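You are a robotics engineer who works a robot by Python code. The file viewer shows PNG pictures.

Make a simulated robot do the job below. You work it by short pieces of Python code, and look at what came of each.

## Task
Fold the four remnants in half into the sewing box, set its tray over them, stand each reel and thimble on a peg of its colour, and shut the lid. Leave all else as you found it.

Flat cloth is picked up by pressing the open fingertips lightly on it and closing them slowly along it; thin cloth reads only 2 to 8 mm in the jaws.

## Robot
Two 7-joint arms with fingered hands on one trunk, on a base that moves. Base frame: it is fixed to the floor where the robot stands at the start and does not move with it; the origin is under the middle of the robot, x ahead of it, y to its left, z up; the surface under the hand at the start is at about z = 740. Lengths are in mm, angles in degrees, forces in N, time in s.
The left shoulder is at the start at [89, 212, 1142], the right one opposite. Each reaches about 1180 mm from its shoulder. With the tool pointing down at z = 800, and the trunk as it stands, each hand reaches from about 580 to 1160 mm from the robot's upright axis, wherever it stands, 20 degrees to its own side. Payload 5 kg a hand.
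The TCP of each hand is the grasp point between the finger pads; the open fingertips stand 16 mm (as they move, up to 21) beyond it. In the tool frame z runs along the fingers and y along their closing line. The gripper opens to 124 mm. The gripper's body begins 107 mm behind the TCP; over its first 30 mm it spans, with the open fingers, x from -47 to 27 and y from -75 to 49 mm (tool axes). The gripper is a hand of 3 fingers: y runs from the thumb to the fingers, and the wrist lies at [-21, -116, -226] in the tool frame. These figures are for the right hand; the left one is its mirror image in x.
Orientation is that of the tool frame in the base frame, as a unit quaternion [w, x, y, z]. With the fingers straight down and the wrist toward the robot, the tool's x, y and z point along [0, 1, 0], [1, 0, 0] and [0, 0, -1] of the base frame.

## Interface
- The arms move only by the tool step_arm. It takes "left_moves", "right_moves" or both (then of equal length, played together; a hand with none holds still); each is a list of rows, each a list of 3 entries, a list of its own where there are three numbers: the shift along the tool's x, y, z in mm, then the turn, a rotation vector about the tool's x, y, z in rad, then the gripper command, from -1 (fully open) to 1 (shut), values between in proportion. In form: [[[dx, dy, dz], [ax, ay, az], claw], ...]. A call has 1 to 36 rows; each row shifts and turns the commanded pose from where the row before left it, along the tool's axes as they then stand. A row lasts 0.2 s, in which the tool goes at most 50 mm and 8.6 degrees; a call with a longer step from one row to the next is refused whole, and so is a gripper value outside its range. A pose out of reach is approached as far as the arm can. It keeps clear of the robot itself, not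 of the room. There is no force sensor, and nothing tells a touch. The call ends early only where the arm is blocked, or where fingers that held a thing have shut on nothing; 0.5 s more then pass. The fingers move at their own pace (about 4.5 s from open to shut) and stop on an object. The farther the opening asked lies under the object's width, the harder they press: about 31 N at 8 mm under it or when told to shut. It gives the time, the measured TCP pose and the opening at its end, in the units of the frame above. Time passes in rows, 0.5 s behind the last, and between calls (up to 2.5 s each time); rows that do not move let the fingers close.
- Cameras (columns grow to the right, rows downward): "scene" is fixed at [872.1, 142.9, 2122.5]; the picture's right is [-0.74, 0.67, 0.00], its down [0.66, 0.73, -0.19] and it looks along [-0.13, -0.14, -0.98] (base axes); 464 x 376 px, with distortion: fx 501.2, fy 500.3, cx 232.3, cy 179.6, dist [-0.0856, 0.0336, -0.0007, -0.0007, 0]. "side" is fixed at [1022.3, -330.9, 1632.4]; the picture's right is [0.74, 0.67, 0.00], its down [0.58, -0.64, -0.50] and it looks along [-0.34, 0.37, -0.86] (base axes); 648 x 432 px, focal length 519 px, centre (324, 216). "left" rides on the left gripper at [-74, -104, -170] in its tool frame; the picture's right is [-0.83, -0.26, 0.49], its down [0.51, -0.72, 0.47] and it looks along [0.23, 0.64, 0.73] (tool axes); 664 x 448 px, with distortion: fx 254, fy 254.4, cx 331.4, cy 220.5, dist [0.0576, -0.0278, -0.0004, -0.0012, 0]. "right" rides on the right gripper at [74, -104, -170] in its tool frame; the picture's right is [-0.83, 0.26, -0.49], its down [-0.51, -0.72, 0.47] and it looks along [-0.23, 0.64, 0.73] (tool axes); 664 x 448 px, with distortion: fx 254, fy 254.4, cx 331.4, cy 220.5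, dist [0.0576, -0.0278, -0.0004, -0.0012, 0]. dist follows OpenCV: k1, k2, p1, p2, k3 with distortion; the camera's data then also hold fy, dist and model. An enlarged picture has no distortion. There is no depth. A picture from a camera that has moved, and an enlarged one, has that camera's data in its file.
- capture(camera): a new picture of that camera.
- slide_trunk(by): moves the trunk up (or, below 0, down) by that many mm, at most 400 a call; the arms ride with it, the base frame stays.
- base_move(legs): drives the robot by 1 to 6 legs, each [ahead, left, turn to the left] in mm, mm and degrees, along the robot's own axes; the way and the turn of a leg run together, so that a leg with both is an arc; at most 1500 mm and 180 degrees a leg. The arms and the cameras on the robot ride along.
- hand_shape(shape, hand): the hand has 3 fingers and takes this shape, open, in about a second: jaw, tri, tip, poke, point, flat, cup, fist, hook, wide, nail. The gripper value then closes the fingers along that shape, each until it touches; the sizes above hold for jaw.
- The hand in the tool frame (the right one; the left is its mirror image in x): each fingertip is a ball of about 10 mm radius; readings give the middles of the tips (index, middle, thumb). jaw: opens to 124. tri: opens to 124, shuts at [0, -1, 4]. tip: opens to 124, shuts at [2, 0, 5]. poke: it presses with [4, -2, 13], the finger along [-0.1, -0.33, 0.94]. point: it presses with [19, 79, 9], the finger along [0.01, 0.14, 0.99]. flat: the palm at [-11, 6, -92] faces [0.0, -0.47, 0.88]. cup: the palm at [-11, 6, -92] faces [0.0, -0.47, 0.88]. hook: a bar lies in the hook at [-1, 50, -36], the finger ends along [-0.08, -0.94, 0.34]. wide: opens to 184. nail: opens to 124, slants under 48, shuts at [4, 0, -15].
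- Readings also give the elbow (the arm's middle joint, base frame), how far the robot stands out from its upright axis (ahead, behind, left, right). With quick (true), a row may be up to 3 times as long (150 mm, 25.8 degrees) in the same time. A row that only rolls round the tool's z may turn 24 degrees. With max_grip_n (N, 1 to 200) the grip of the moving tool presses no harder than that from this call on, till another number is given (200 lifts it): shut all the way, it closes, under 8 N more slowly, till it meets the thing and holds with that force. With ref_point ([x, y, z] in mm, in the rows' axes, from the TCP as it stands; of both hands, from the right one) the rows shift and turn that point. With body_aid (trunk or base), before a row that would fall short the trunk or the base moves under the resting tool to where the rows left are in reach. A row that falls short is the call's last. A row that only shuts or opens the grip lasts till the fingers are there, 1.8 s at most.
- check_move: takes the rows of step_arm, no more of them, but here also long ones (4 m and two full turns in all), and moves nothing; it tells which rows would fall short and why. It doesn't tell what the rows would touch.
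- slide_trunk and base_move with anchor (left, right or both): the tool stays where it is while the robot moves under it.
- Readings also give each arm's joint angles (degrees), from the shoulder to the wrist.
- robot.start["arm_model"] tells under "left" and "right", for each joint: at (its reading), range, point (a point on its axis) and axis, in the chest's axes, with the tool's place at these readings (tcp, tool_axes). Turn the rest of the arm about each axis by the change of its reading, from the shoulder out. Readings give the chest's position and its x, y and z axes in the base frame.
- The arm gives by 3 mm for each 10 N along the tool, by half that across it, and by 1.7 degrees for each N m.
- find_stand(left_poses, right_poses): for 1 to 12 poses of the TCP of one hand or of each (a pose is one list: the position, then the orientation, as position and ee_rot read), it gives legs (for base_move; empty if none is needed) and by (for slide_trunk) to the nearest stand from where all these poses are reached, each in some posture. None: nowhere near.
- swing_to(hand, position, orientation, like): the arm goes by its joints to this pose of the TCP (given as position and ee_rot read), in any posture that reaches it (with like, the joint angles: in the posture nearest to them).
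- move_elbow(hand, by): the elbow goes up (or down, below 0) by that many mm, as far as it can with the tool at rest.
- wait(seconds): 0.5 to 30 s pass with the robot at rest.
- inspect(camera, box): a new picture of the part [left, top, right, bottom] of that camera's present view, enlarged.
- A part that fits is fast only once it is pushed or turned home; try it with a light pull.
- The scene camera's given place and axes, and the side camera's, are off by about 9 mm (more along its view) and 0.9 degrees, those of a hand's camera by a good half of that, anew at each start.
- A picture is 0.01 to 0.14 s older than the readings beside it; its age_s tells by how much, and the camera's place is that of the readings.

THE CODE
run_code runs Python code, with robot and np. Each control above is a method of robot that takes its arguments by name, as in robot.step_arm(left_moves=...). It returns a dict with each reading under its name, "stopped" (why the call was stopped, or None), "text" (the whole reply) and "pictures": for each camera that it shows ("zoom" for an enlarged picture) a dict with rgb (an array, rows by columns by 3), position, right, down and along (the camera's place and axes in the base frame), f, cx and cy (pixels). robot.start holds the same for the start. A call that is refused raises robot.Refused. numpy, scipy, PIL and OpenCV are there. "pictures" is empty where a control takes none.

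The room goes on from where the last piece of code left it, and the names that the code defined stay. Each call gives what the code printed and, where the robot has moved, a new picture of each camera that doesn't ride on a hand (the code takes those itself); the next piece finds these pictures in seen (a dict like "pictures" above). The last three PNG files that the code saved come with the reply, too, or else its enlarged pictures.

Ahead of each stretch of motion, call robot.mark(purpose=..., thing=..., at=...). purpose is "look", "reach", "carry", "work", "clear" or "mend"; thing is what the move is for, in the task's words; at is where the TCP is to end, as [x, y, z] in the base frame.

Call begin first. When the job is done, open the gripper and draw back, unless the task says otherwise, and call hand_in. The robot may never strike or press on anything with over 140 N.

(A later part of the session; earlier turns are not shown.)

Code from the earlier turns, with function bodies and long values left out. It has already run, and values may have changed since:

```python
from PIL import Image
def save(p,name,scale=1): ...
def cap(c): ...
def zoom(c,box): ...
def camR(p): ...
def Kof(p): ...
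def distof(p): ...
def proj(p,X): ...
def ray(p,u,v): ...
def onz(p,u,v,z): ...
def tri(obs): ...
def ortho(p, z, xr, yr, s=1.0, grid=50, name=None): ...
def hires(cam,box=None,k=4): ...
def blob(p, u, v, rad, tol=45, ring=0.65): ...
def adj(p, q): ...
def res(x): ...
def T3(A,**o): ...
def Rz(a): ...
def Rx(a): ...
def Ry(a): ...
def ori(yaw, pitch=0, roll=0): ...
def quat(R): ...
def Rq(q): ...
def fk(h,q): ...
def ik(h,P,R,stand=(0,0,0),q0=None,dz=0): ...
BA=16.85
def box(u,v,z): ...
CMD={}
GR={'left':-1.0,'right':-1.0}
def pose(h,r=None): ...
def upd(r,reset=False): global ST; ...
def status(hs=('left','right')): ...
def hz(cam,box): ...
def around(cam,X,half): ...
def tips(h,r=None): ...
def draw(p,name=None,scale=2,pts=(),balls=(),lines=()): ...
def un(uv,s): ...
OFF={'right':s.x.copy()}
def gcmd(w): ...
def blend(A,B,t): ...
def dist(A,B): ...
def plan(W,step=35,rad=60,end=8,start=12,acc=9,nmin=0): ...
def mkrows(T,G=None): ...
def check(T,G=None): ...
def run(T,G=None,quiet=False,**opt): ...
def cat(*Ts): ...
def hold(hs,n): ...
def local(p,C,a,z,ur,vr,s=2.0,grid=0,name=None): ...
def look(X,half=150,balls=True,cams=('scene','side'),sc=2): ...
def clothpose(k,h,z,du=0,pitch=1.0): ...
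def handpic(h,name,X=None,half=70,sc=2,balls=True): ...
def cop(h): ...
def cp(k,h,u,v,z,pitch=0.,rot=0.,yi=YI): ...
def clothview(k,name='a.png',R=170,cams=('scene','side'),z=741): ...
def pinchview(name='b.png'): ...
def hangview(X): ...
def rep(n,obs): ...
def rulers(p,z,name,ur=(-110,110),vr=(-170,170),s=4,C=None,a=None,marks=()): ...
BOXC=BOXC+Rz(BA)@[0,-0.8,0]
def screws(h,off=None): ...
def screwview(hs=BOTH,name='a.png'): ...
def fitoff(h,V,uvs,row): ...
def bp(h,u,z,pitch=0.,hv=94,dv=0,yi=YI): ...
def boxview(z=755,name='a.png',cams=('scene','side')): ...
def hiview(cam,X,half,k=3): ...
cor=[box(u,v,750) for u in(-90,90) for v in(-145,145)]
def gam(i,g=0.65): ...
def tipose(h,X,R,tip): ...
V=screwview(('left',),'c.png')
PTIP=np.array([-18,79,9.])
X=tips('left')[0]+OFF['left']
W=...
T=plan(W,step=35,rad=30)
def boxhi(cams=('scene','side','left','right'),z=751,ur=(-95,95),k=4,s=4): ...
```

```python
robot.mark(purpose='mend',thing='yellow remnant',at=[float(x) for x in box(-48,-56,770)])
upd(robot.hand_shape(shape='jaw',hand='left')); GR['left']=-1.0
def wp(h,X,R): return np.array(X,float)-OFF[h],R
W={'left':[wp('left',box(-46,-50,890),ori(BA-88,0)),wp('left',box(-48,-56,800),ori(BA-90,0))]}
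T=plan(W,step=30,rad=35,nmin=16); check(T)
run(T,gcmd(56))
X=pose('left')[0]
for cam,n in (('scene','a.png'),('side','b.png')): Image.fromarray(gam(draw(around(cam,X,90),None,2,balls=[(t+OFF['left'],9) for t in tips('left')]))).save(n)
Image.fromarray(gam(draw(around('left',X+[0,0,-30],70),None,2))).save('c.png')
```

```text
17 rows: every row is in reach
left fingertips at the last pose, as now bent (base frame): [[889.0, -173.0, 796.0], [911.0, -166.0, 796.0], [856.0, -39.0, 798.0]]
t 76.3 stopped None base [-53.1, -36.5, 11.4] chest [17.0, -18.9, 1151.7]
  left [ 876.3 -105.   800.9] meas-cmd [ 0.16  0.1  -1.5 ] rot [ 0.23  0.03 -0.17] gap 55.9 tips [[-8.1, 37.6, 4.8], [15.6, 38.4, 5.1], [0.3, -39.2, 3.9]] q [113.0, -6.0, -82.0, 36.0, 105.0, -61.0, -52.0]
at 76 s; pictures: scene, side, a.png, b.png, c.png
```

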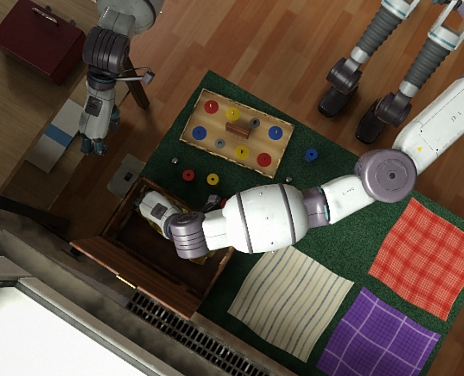

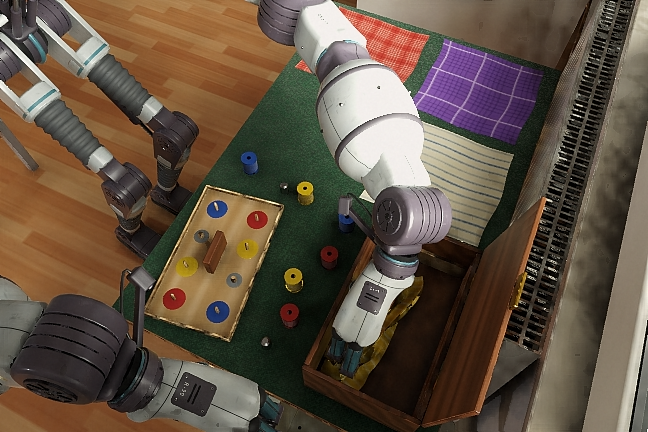

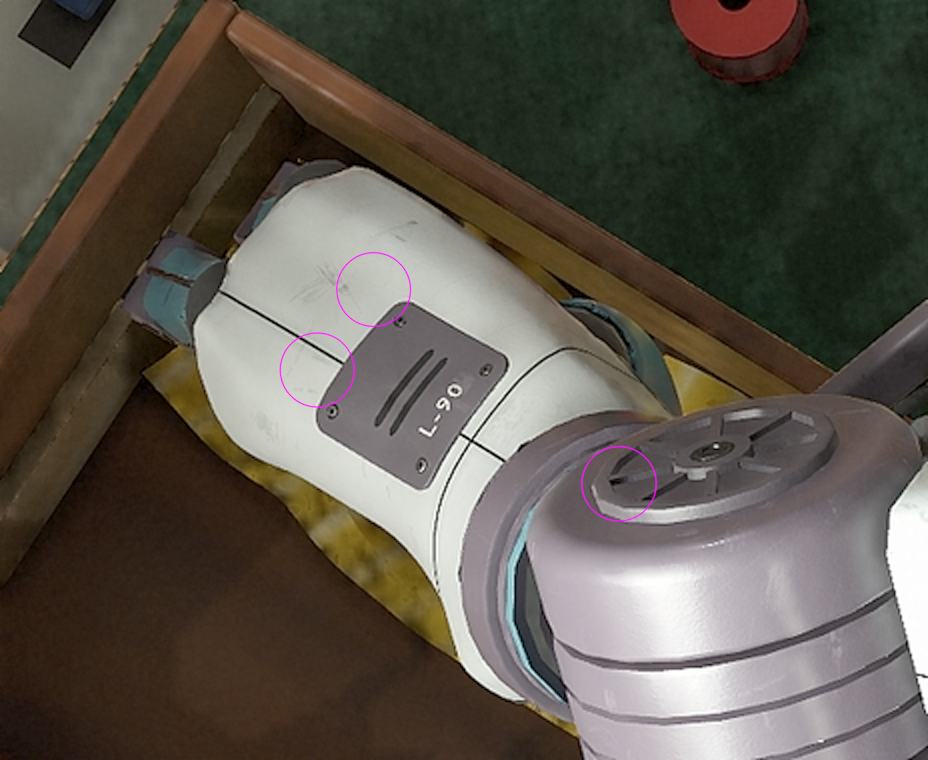

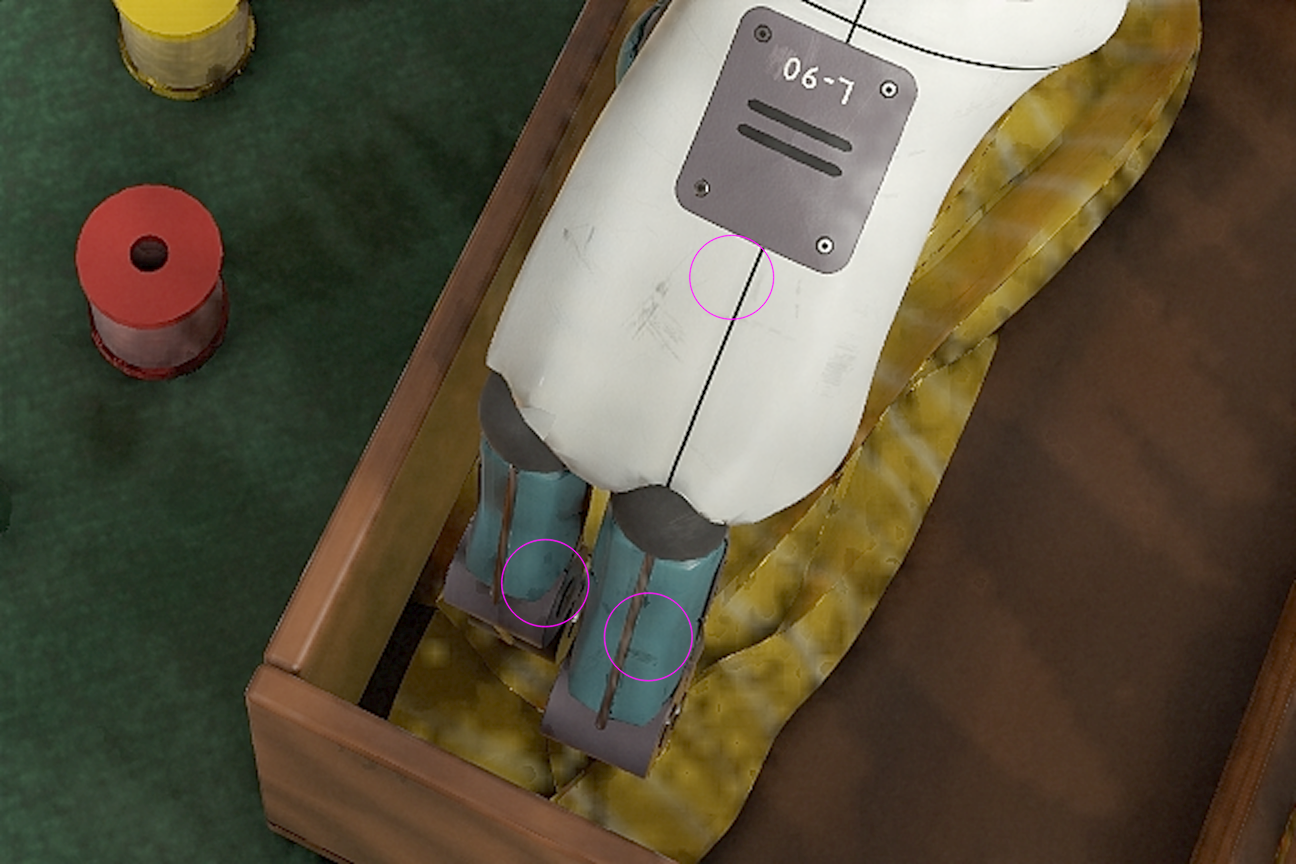

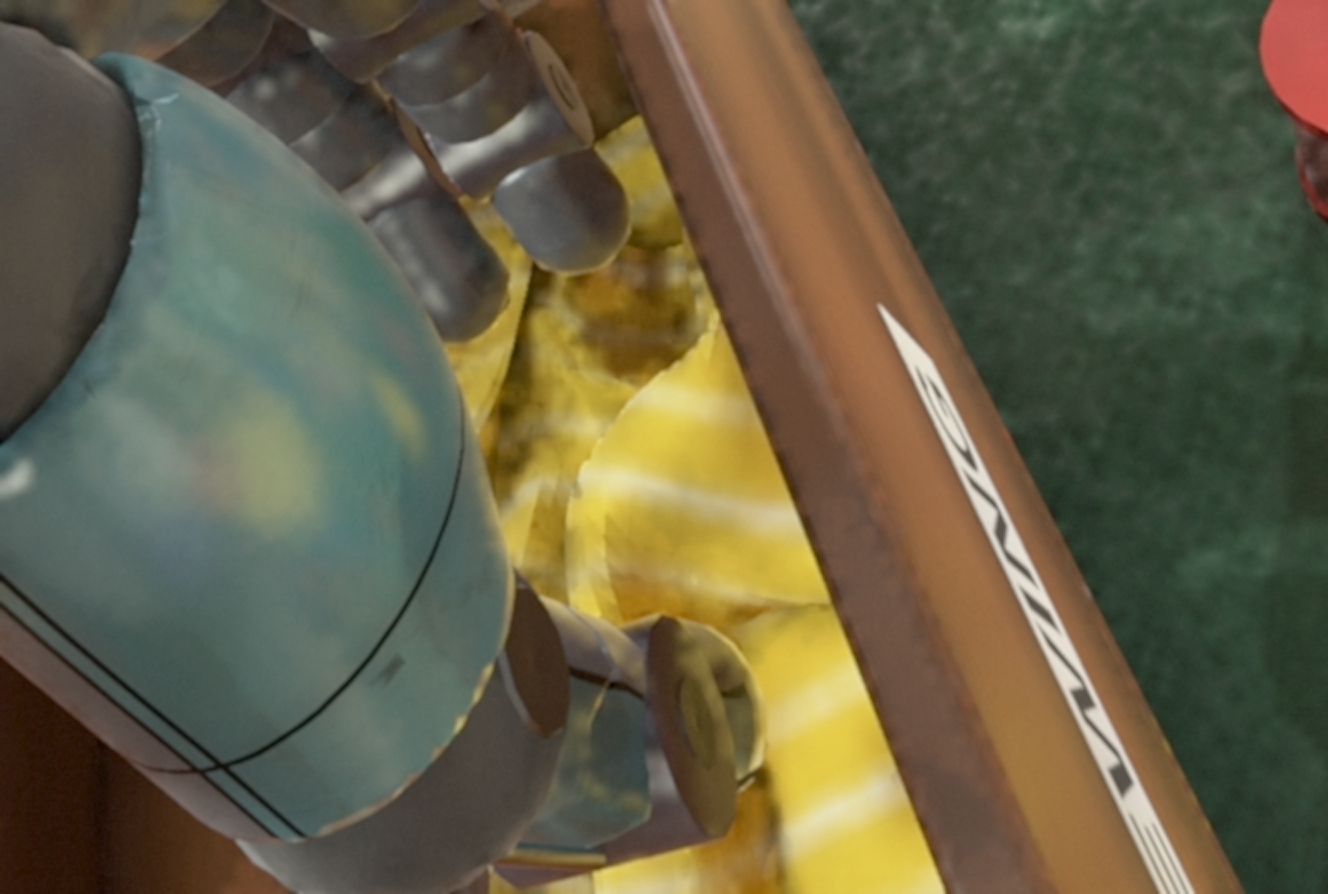

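```python
robot.mark(purpose='mend',thing='yellow remnant',at=[float(x) for x in box(-49,-55,769)])
T=plan({'left':[wp('left',box(-49,-55,769),ori(BA-90,0))]},step=10,end=4)
run(T); cop('left')
run(hold(['left'],1),1); cop('left')
X=pose('left')[0]
for cam,n in (('scene','a.png'),('side','b.png')): Image.fromarray(gam(draw(around(cam,X,130),None,2))).save(n)
Image.fromarray(gam(draw(around('left',X,70),None,2))).save('c.png')
```

```text
t 77.4 stopped None base [-53.1, -36.5, 11.4] chest [17.0, -18.9, 1151.7]
  left [ 875.7 -104.2  770.1] meas-cmd [ 0.8   0.24 -1.3 ] rot [ 0.24 -0.08 -0.05] gap 55.9 tips [[-8.1, 37.6, 4.8], [15.6, 38.4, 5.1], [0.3, -39.2, 3.9]] q [111.0, -7.0, -82.0, 34.0, 104.0, -60.0, -54.0]
left F~ -4.3 turn in tool axes [0.21 0.15 0.05] centre of pressure y~ -124
t 80.3 stopped None base [-53.1, -36.5, 11.4] chest [16.7, -18.9, 1151.8]
  left [ 875.5 -104.1  770.9] meas-cmd [ 0.6   0.34 -0.5 ] rot [ 0.24 -0.08 -0.17] gap 0.0 tips [[-9.4, 3.9, 4.5], [15.4, 2.6, 3.4], [1.3, -10.8, 4.3]] q [111.0, -7.0, -82.0, 34.0, 104.0, -60.0, -54.0]
left F~ -1.7 turn in tool axes [0.21 0.15 0.17] centre of pressure y~ -124
at 81 s; pictures: scene, side, a.png, b.png, c.png
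```

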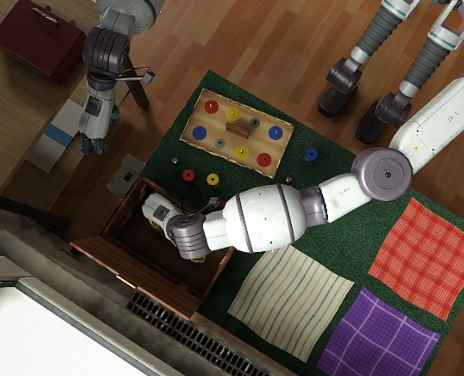

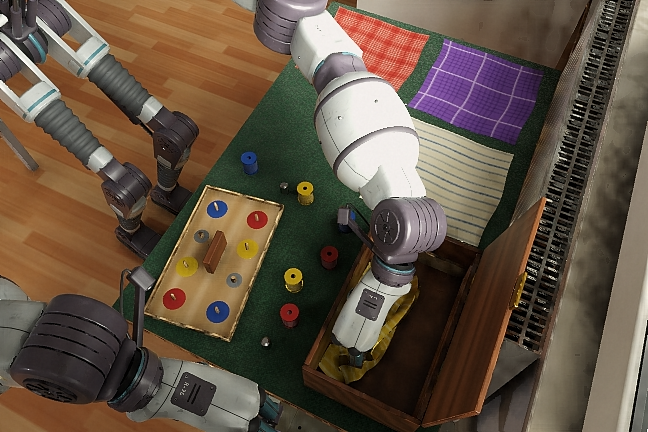

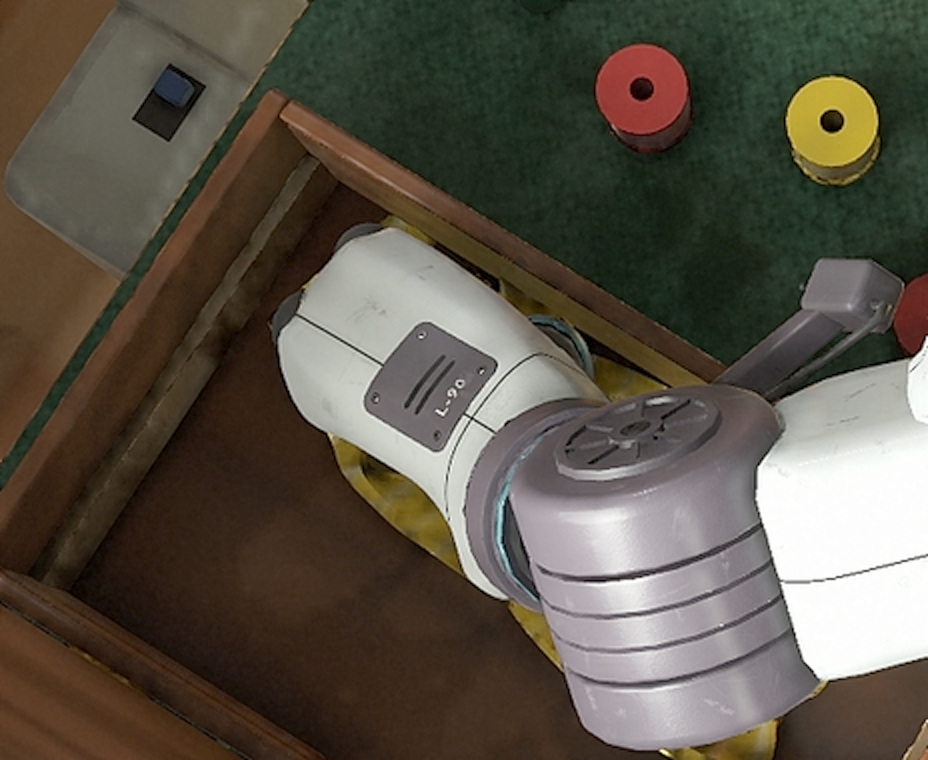

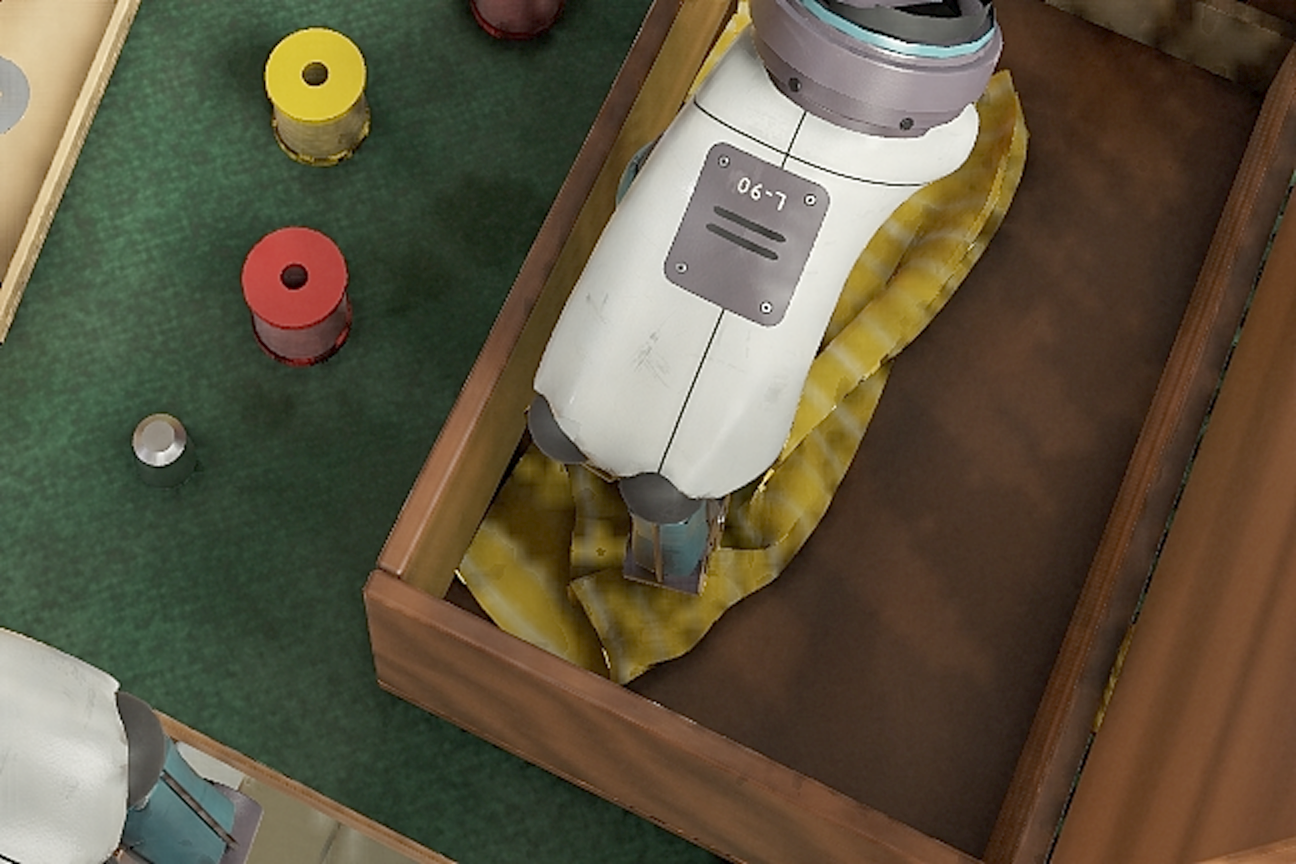

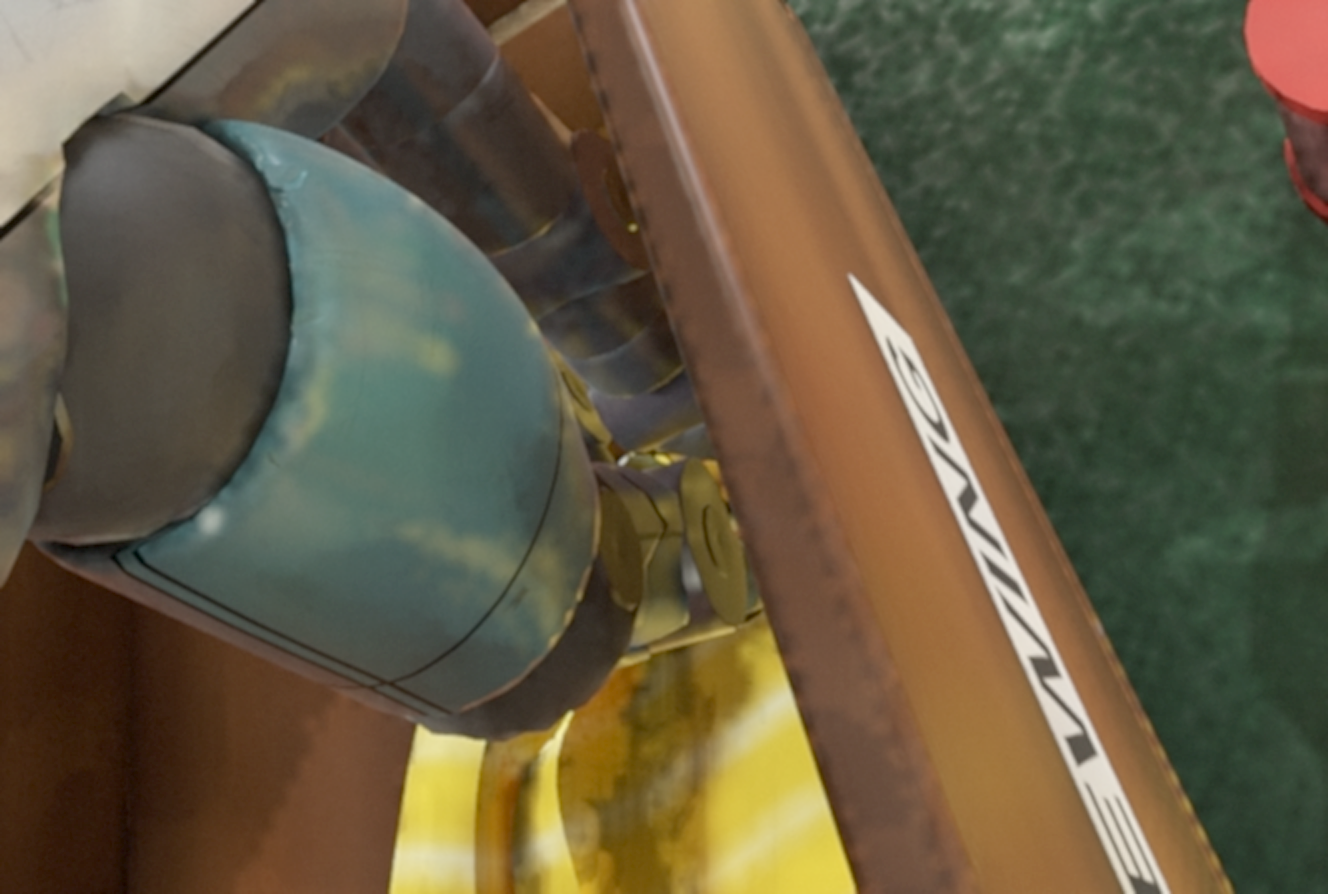

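```python
robot.mark(purpose='mend',thing='yellow remnant',at=[float(x) for x in box(-20,-40,890)])
T=plan({'left':[wp('left',box(-40,-52,820),ori(BA-90,0)),wp('left',box(-20,-40,890),ori(BA-80,0))]},step=14,start=3,acc=1.5)
run(T,1)
X=pose('left')[0]+[0,0,-60]
for cam,n in (('scene','a.png'),('side','b.png')): Image.fromarray(gam(draw(around(cam,X,130),None,2))).save(n)
Image.fromarray(gam(draw(around('right',X,130),None,2))).save('c.png')
```

```text
t 85.1 stopped None base [-53.1, -36.5, 11.4] chest [16.9, -18.9, 1151.8]
  left [898.9 -81.1 891.7] meas-cmd [ 0.6   0.57 -0.7 ] rot [ 0.06  0.25 -0.14] gap 0.0 tips [[-9.4, 3.9, 4.5], [17.4, 1.9, 3.1], [0.7, -10.5, 3.1]] q [119.0, -3.0, -82.0, 39.0, 103.0, -62.0, -38.0]
at 86 s; pictures: scene, side, a.png, b.png, c.png
```

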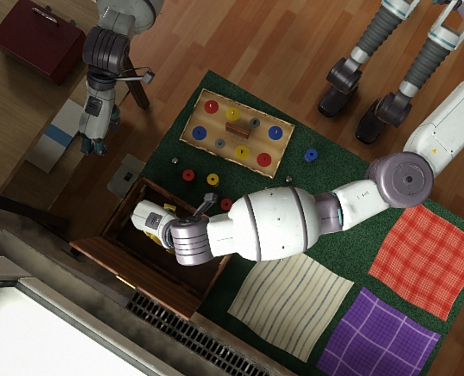

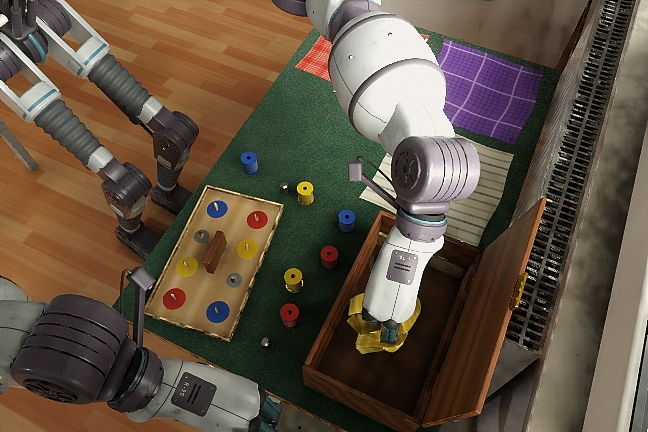

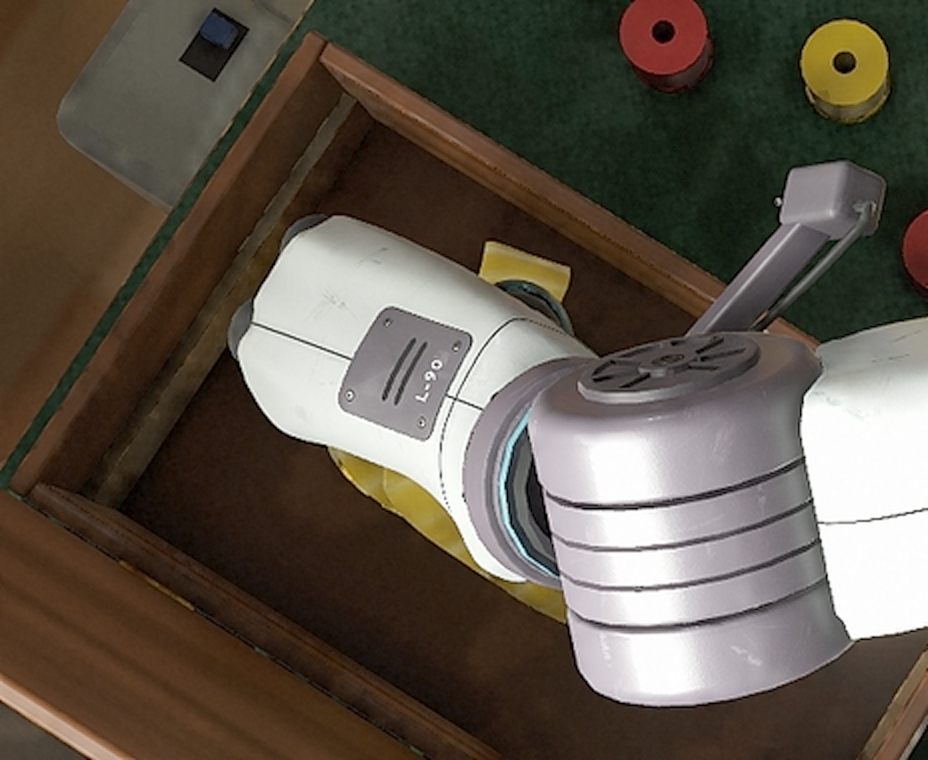

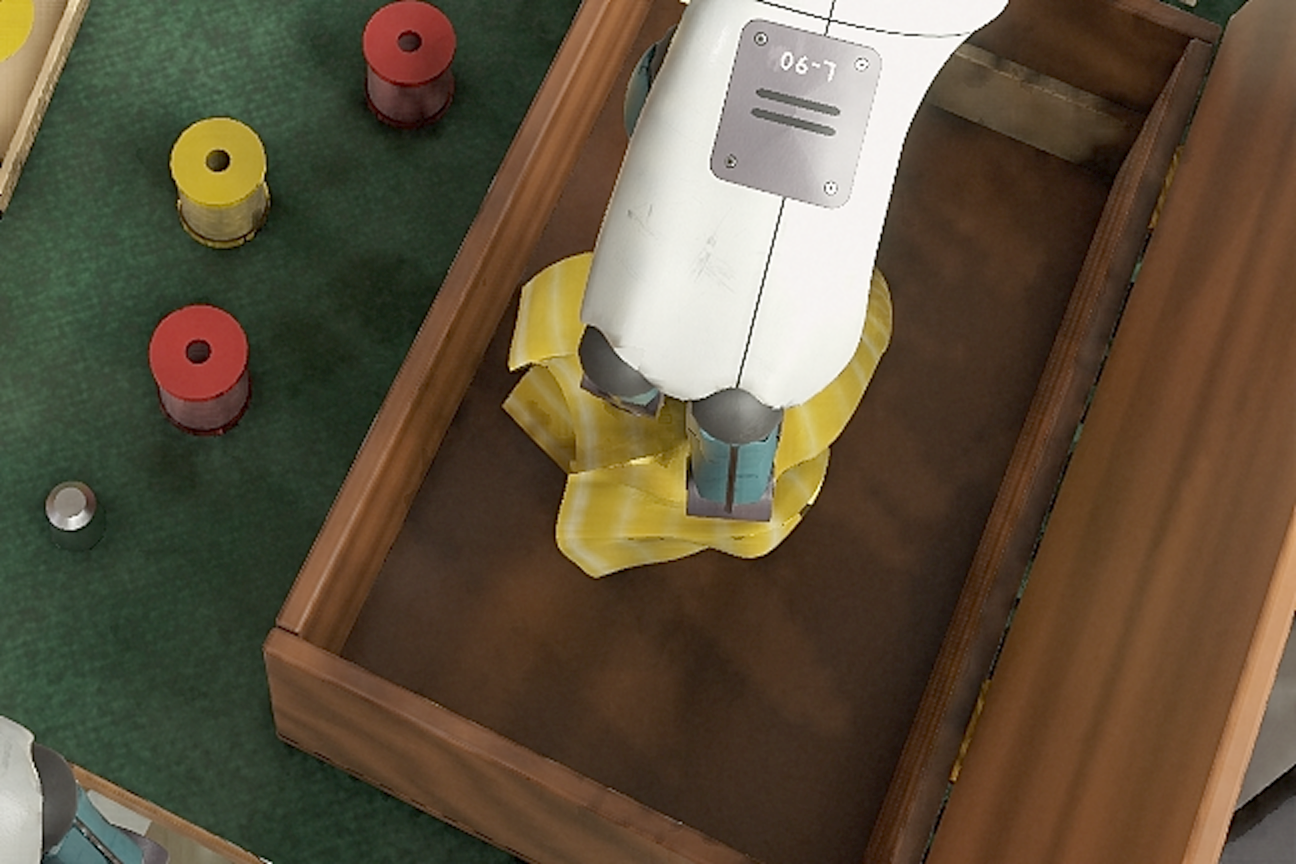

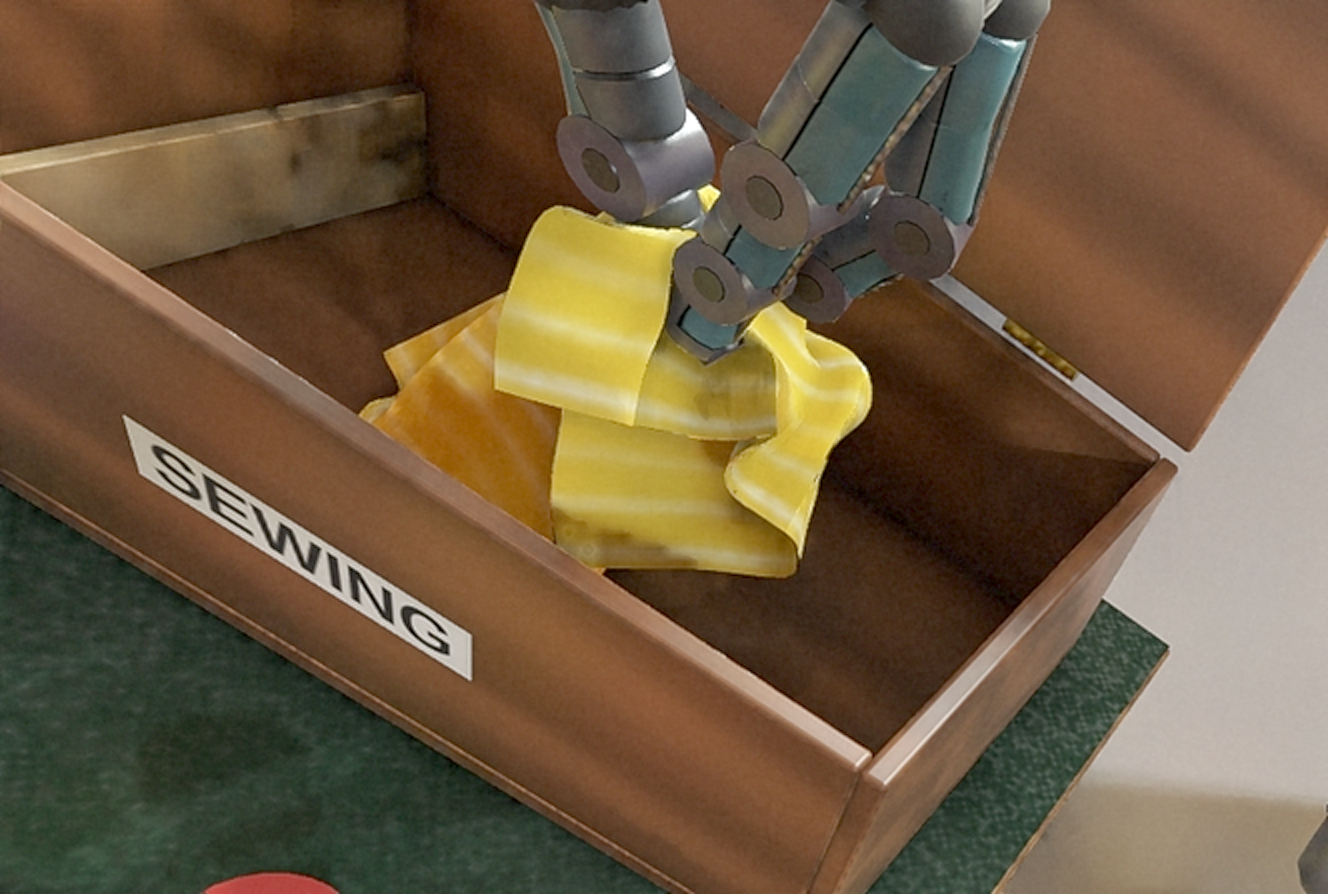

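```python
Y0=np.array([497.6,205.7,0.]); YA=16.0
def tb(u,v,z): return Y0+Rz(YA)@[u,v,0]+[0,0,z]
W={'left':[wp('left',box(-25,-10,1110),ori(BA-65,20)),wp('left',tb(170,-120,1120),ori(-30,30)),wp('left',tb(70,30,1075),ori(-15,32))],
   'right':[(box(-130,-240,940),ori(BA+8,8)),(box(-190,-150,950),ori(BA+18,12)),(tb(70,-330,950),ori(BA+30,16))]}
T=plan(W,step=26,rad=90,start=6,acc=3,end=6); check(T)
```

```text
34 rows: every row is in reach
left fingertips at the last pose, as now bent (base frame): [[561.0, 240.0, 1074.0], [565.0, 266.0, 1075.0], [552.0, 254.0, 1067.0]]
right fingertips at the last pose, as now bent (base frame): [[670.0, -66.0, 952.0], [687.0, -83.0, 952.0], [638.0, -112.0, 938.0]]
at 88 s; pictures: scene, side
```

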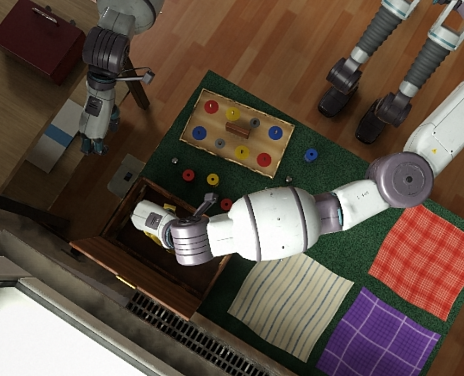

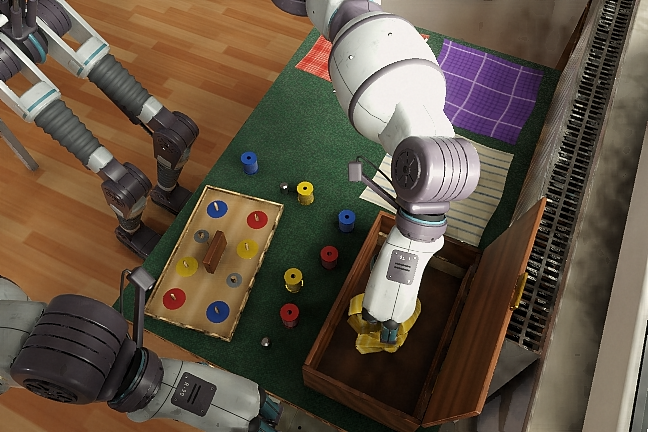

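```python
robot.mark(purpose='mend',thing='yellow remnant',at=[float(x) for x in T['left'][-1][0]])
run(T)
X=pose('left')[0]+[0,0,-120]
for cam,n in (('scene','a.png'),('side','b.png'),('right','c.png')): Image.fromarray(gam(draw(around(cam,X,170),None,2),0.85)).save(n)
```

```text
t 95.4 stopped None base [-53.1, -36.5, 11.4] chest [16.3, -18.8, 1154.7]
  left [ 558.1  251.7 1076.9] meas-cmd [ 0.68 -0.13 -0.5 ] rot [-0.16 -0.02 -0.09] gap 0.0 tips [[-9.4, 3.9, 4.5], [16.1, 1.9, 2.8], [0.7, -10.5, 3.1]] q [123.0, 73.0, -80.0, 139.0, 44.0, -47.0, 59.0]
  right [656.5 -92.4 949.1] meas-cmd [ 0.65 -0.18 -0.9 ] rot [-0.22  0.14 -0.24] gap 37.4 tips [[7.6, 28.3, 4.9], [-15.9, 27.7, 5.0], [-0.1, -28.8, 3.2]] q [86.0, 67.0, -48.0, 127.0, 65.0, -54.0, 22.0]
at 96 s; pictures: scene, side, a.png, b.png, c.png
```

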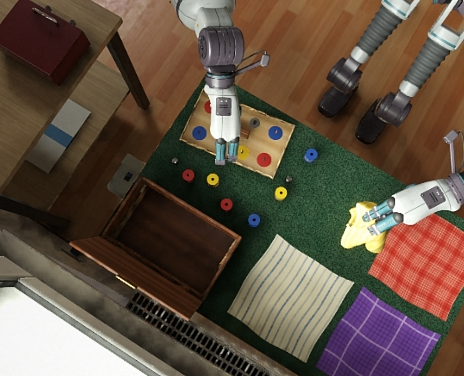

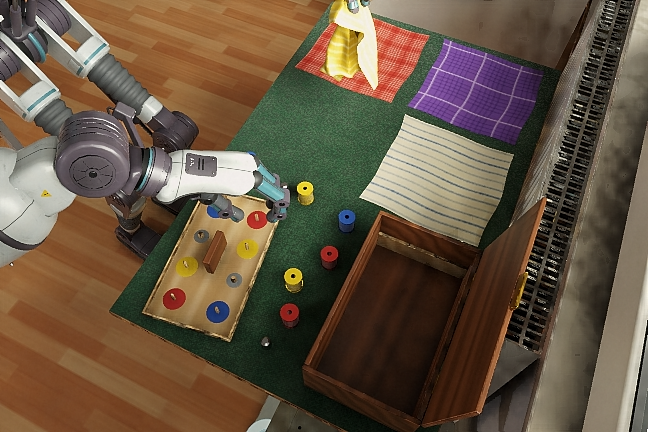

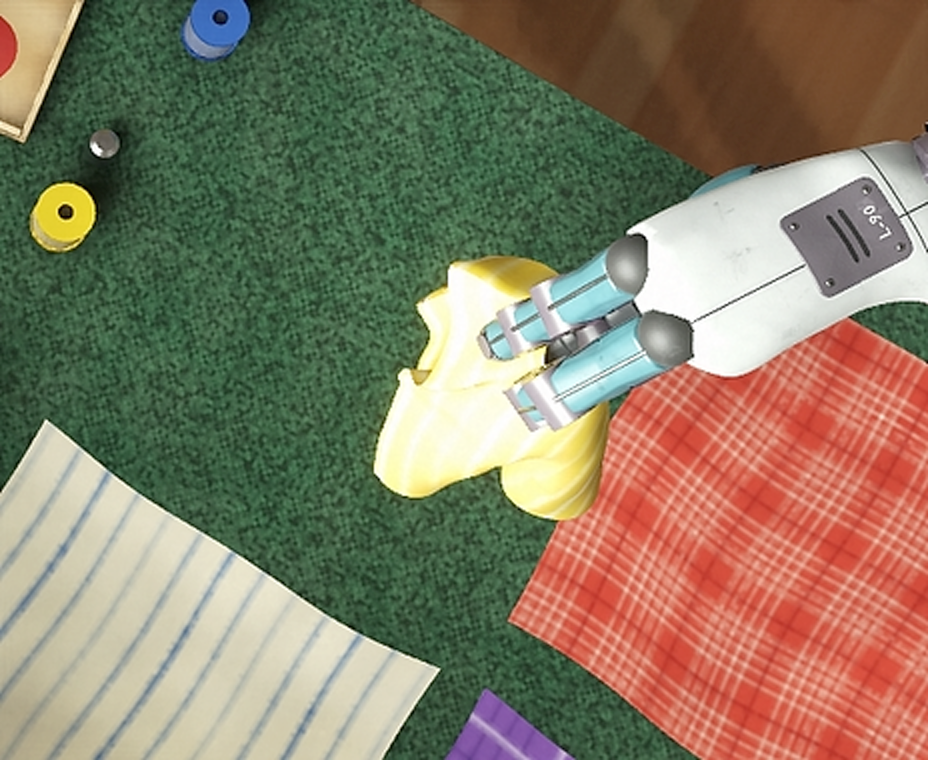

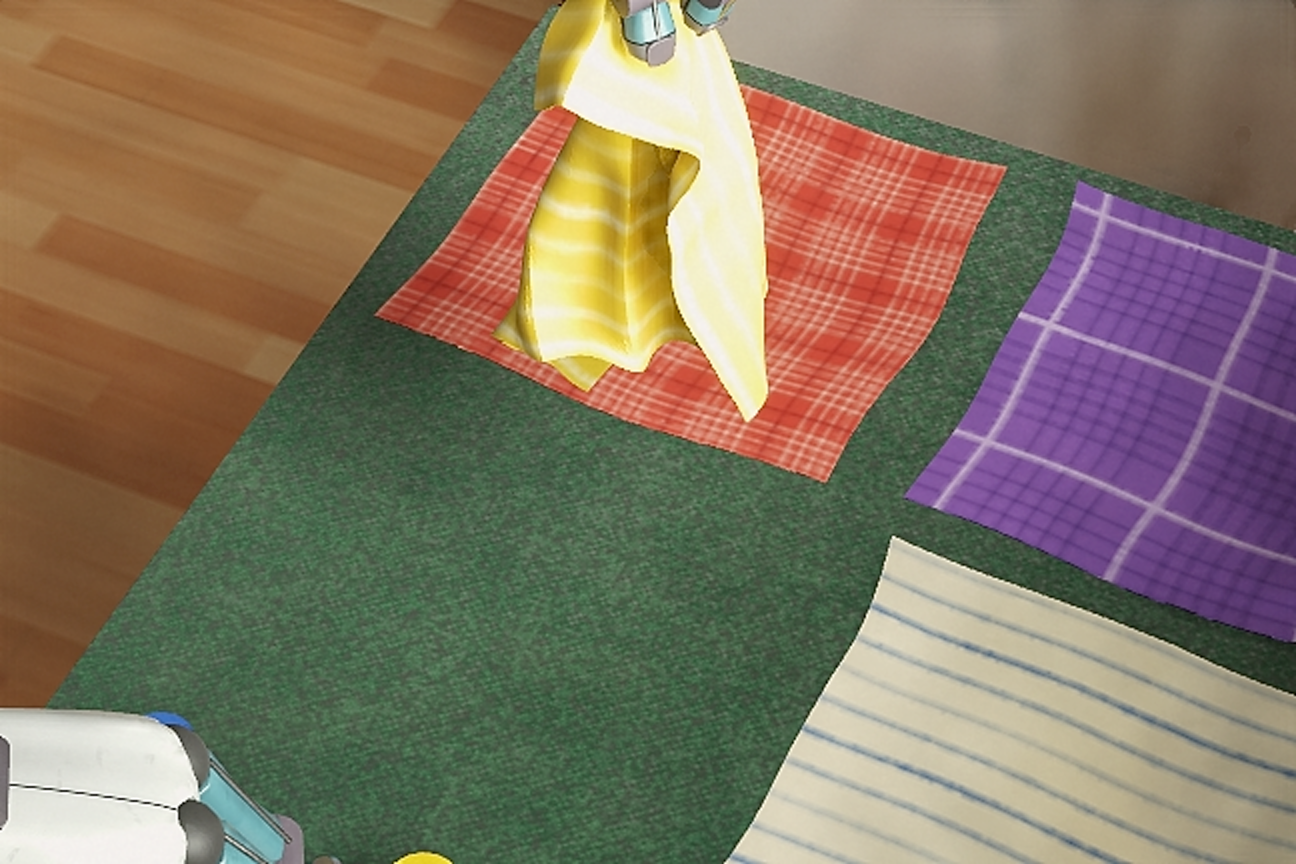

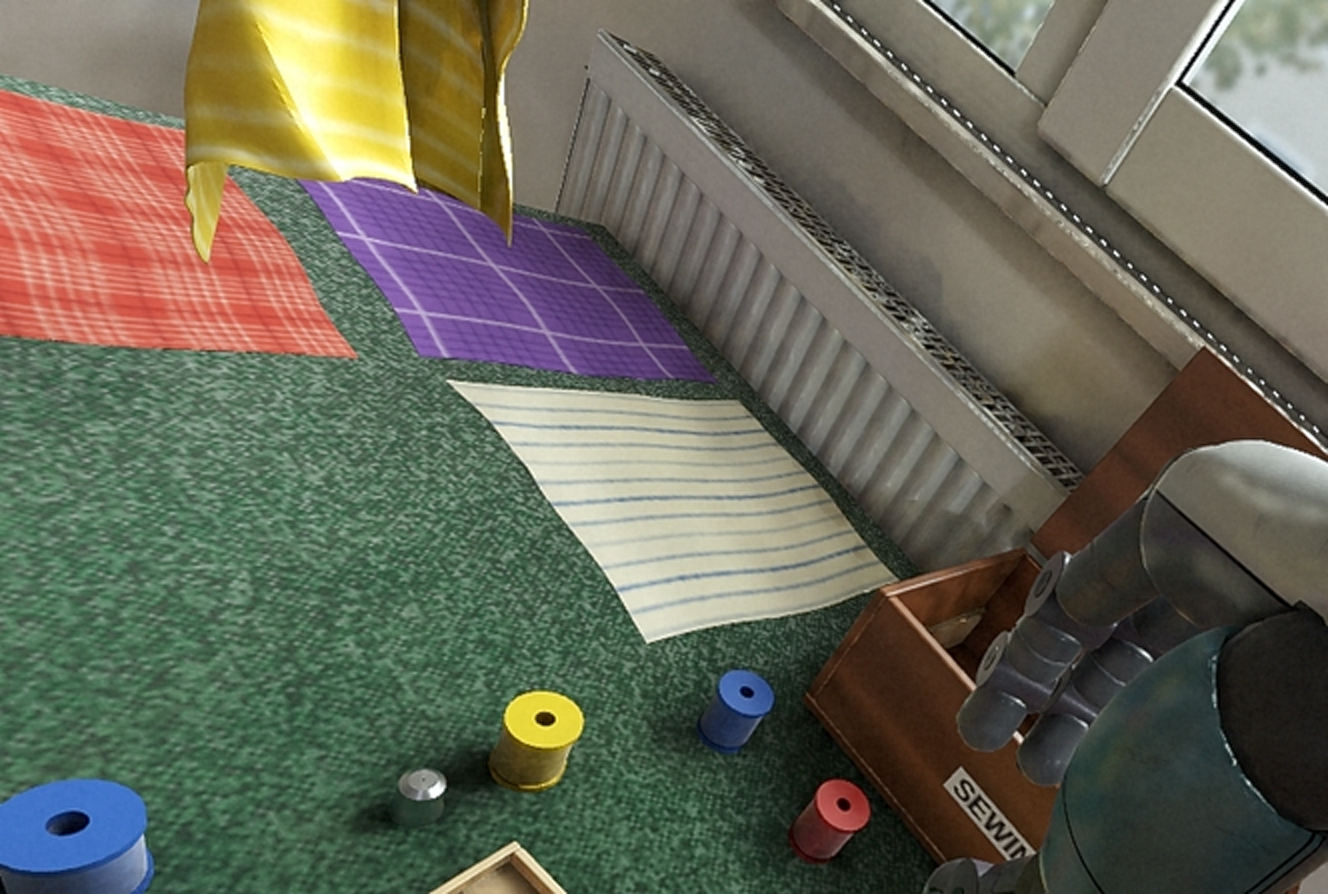

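```python
X=pose('left')[0]+[0,0,-150]
VV={n:around(n,X,120) for n in ('side','right','left','scene')}
Image.fromarray(draw(VV['side'],None,2)).save('a.png'); Image.fromarray(draw(VV['right'],None,2)).save('b.png')
Image.fromarray(np.hstack([draw(VV['left'],None,1.3)[:488],draw(VV['scene'],None,1.3)[:488]])).save('c.png')
```

```text
at 98 s; pictures: a.png, b.png, c.png
```

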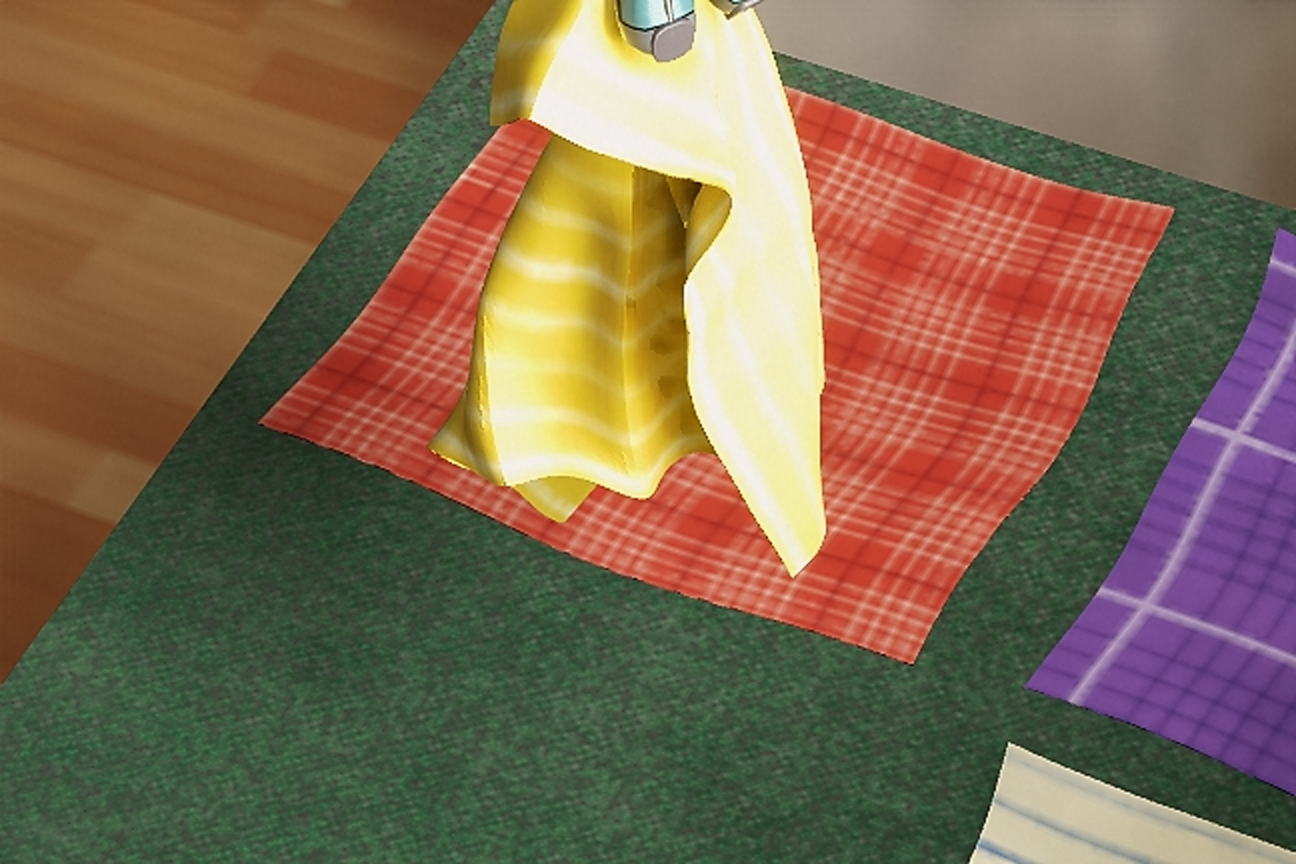

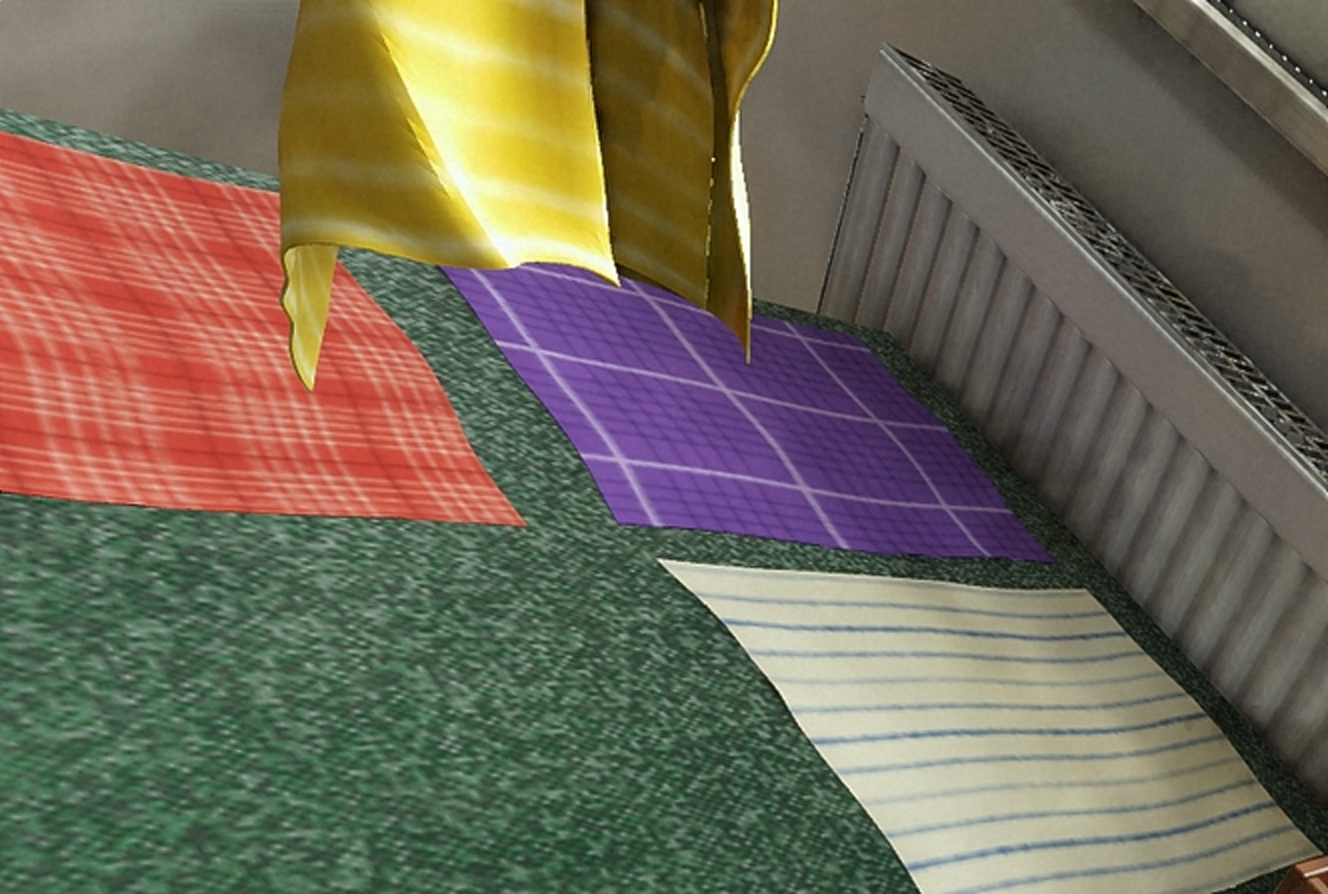

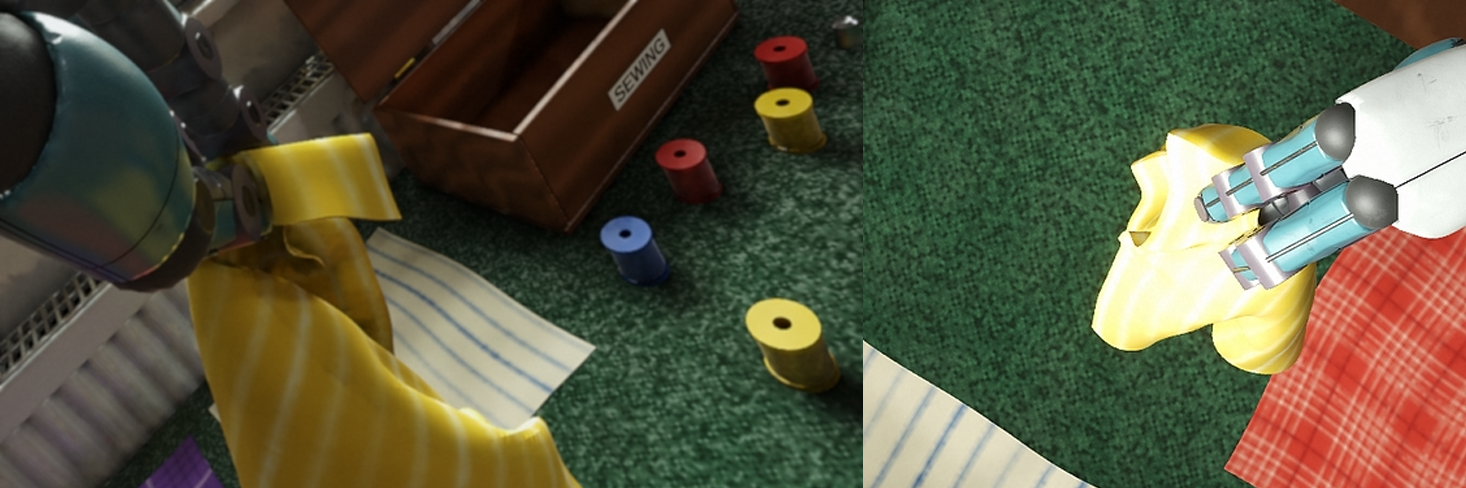

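```python
def rp(n,**o):
    X,e=tri([(VV[c],*uv) for c,uv in o.items()]); print(n,Rz(YA).T@(X-Y0),e); return X
K1=rp('K1',side=un((794,578),2),right=un((749,362),2),scene=un((1092-863,326),1.3))
rp('K1 sr',side=un((794,578),2),right=un((749,362),2))
rp('low',side=un((565,521),2),right=un((312,391),2))
rp('leftc',side=un((428,447),2),right=un((284,292),2))
rp('ridge',side=un((648,497),2),right=un((619,285),2))
rp('ridge2',side=un((503,485),2),right=un((510,267),2))
rp('edge mid',side=un((688,380),2),right=un((735,150),2))
rp('edge up',side=un((685,285),2),right=un((770,45),2))
rp('bottom next',side=un((826,535),2),scene=un((1135-863,350),1.3))
print('left tcp',Rz(YA).T@(pose('left')[0]+OFF['left']-Y0))
```

```text
K1 [120.23  19.32 902.82] [1.09 1.05 1.44]
K1 sr [120.45  17.41 903.7 ] [0.32 0.32]
low [ 30.05  60.72 845.91] [0.63 0.63]
leftc [  8.68  13.25 902.86] [4.24 4.24]
ridge [ 77.99  10.06 921.93] [0.1 0.1]
ridge2 [ 43.89 -11.78 930.3 ] [0.51 0.51]
edge mid [ 92.47   0.48 973.27] [3.74 3.74]
edge up [  92.11   -2.42 1003.47] [6.51 6.51]
bottom next [117.3   47.07 892.2 ] [1.1 1.1]
left tcp [  70.62   29.69 1074.5 ]
at 98 s; pictures: none, as the robot has not moved
```

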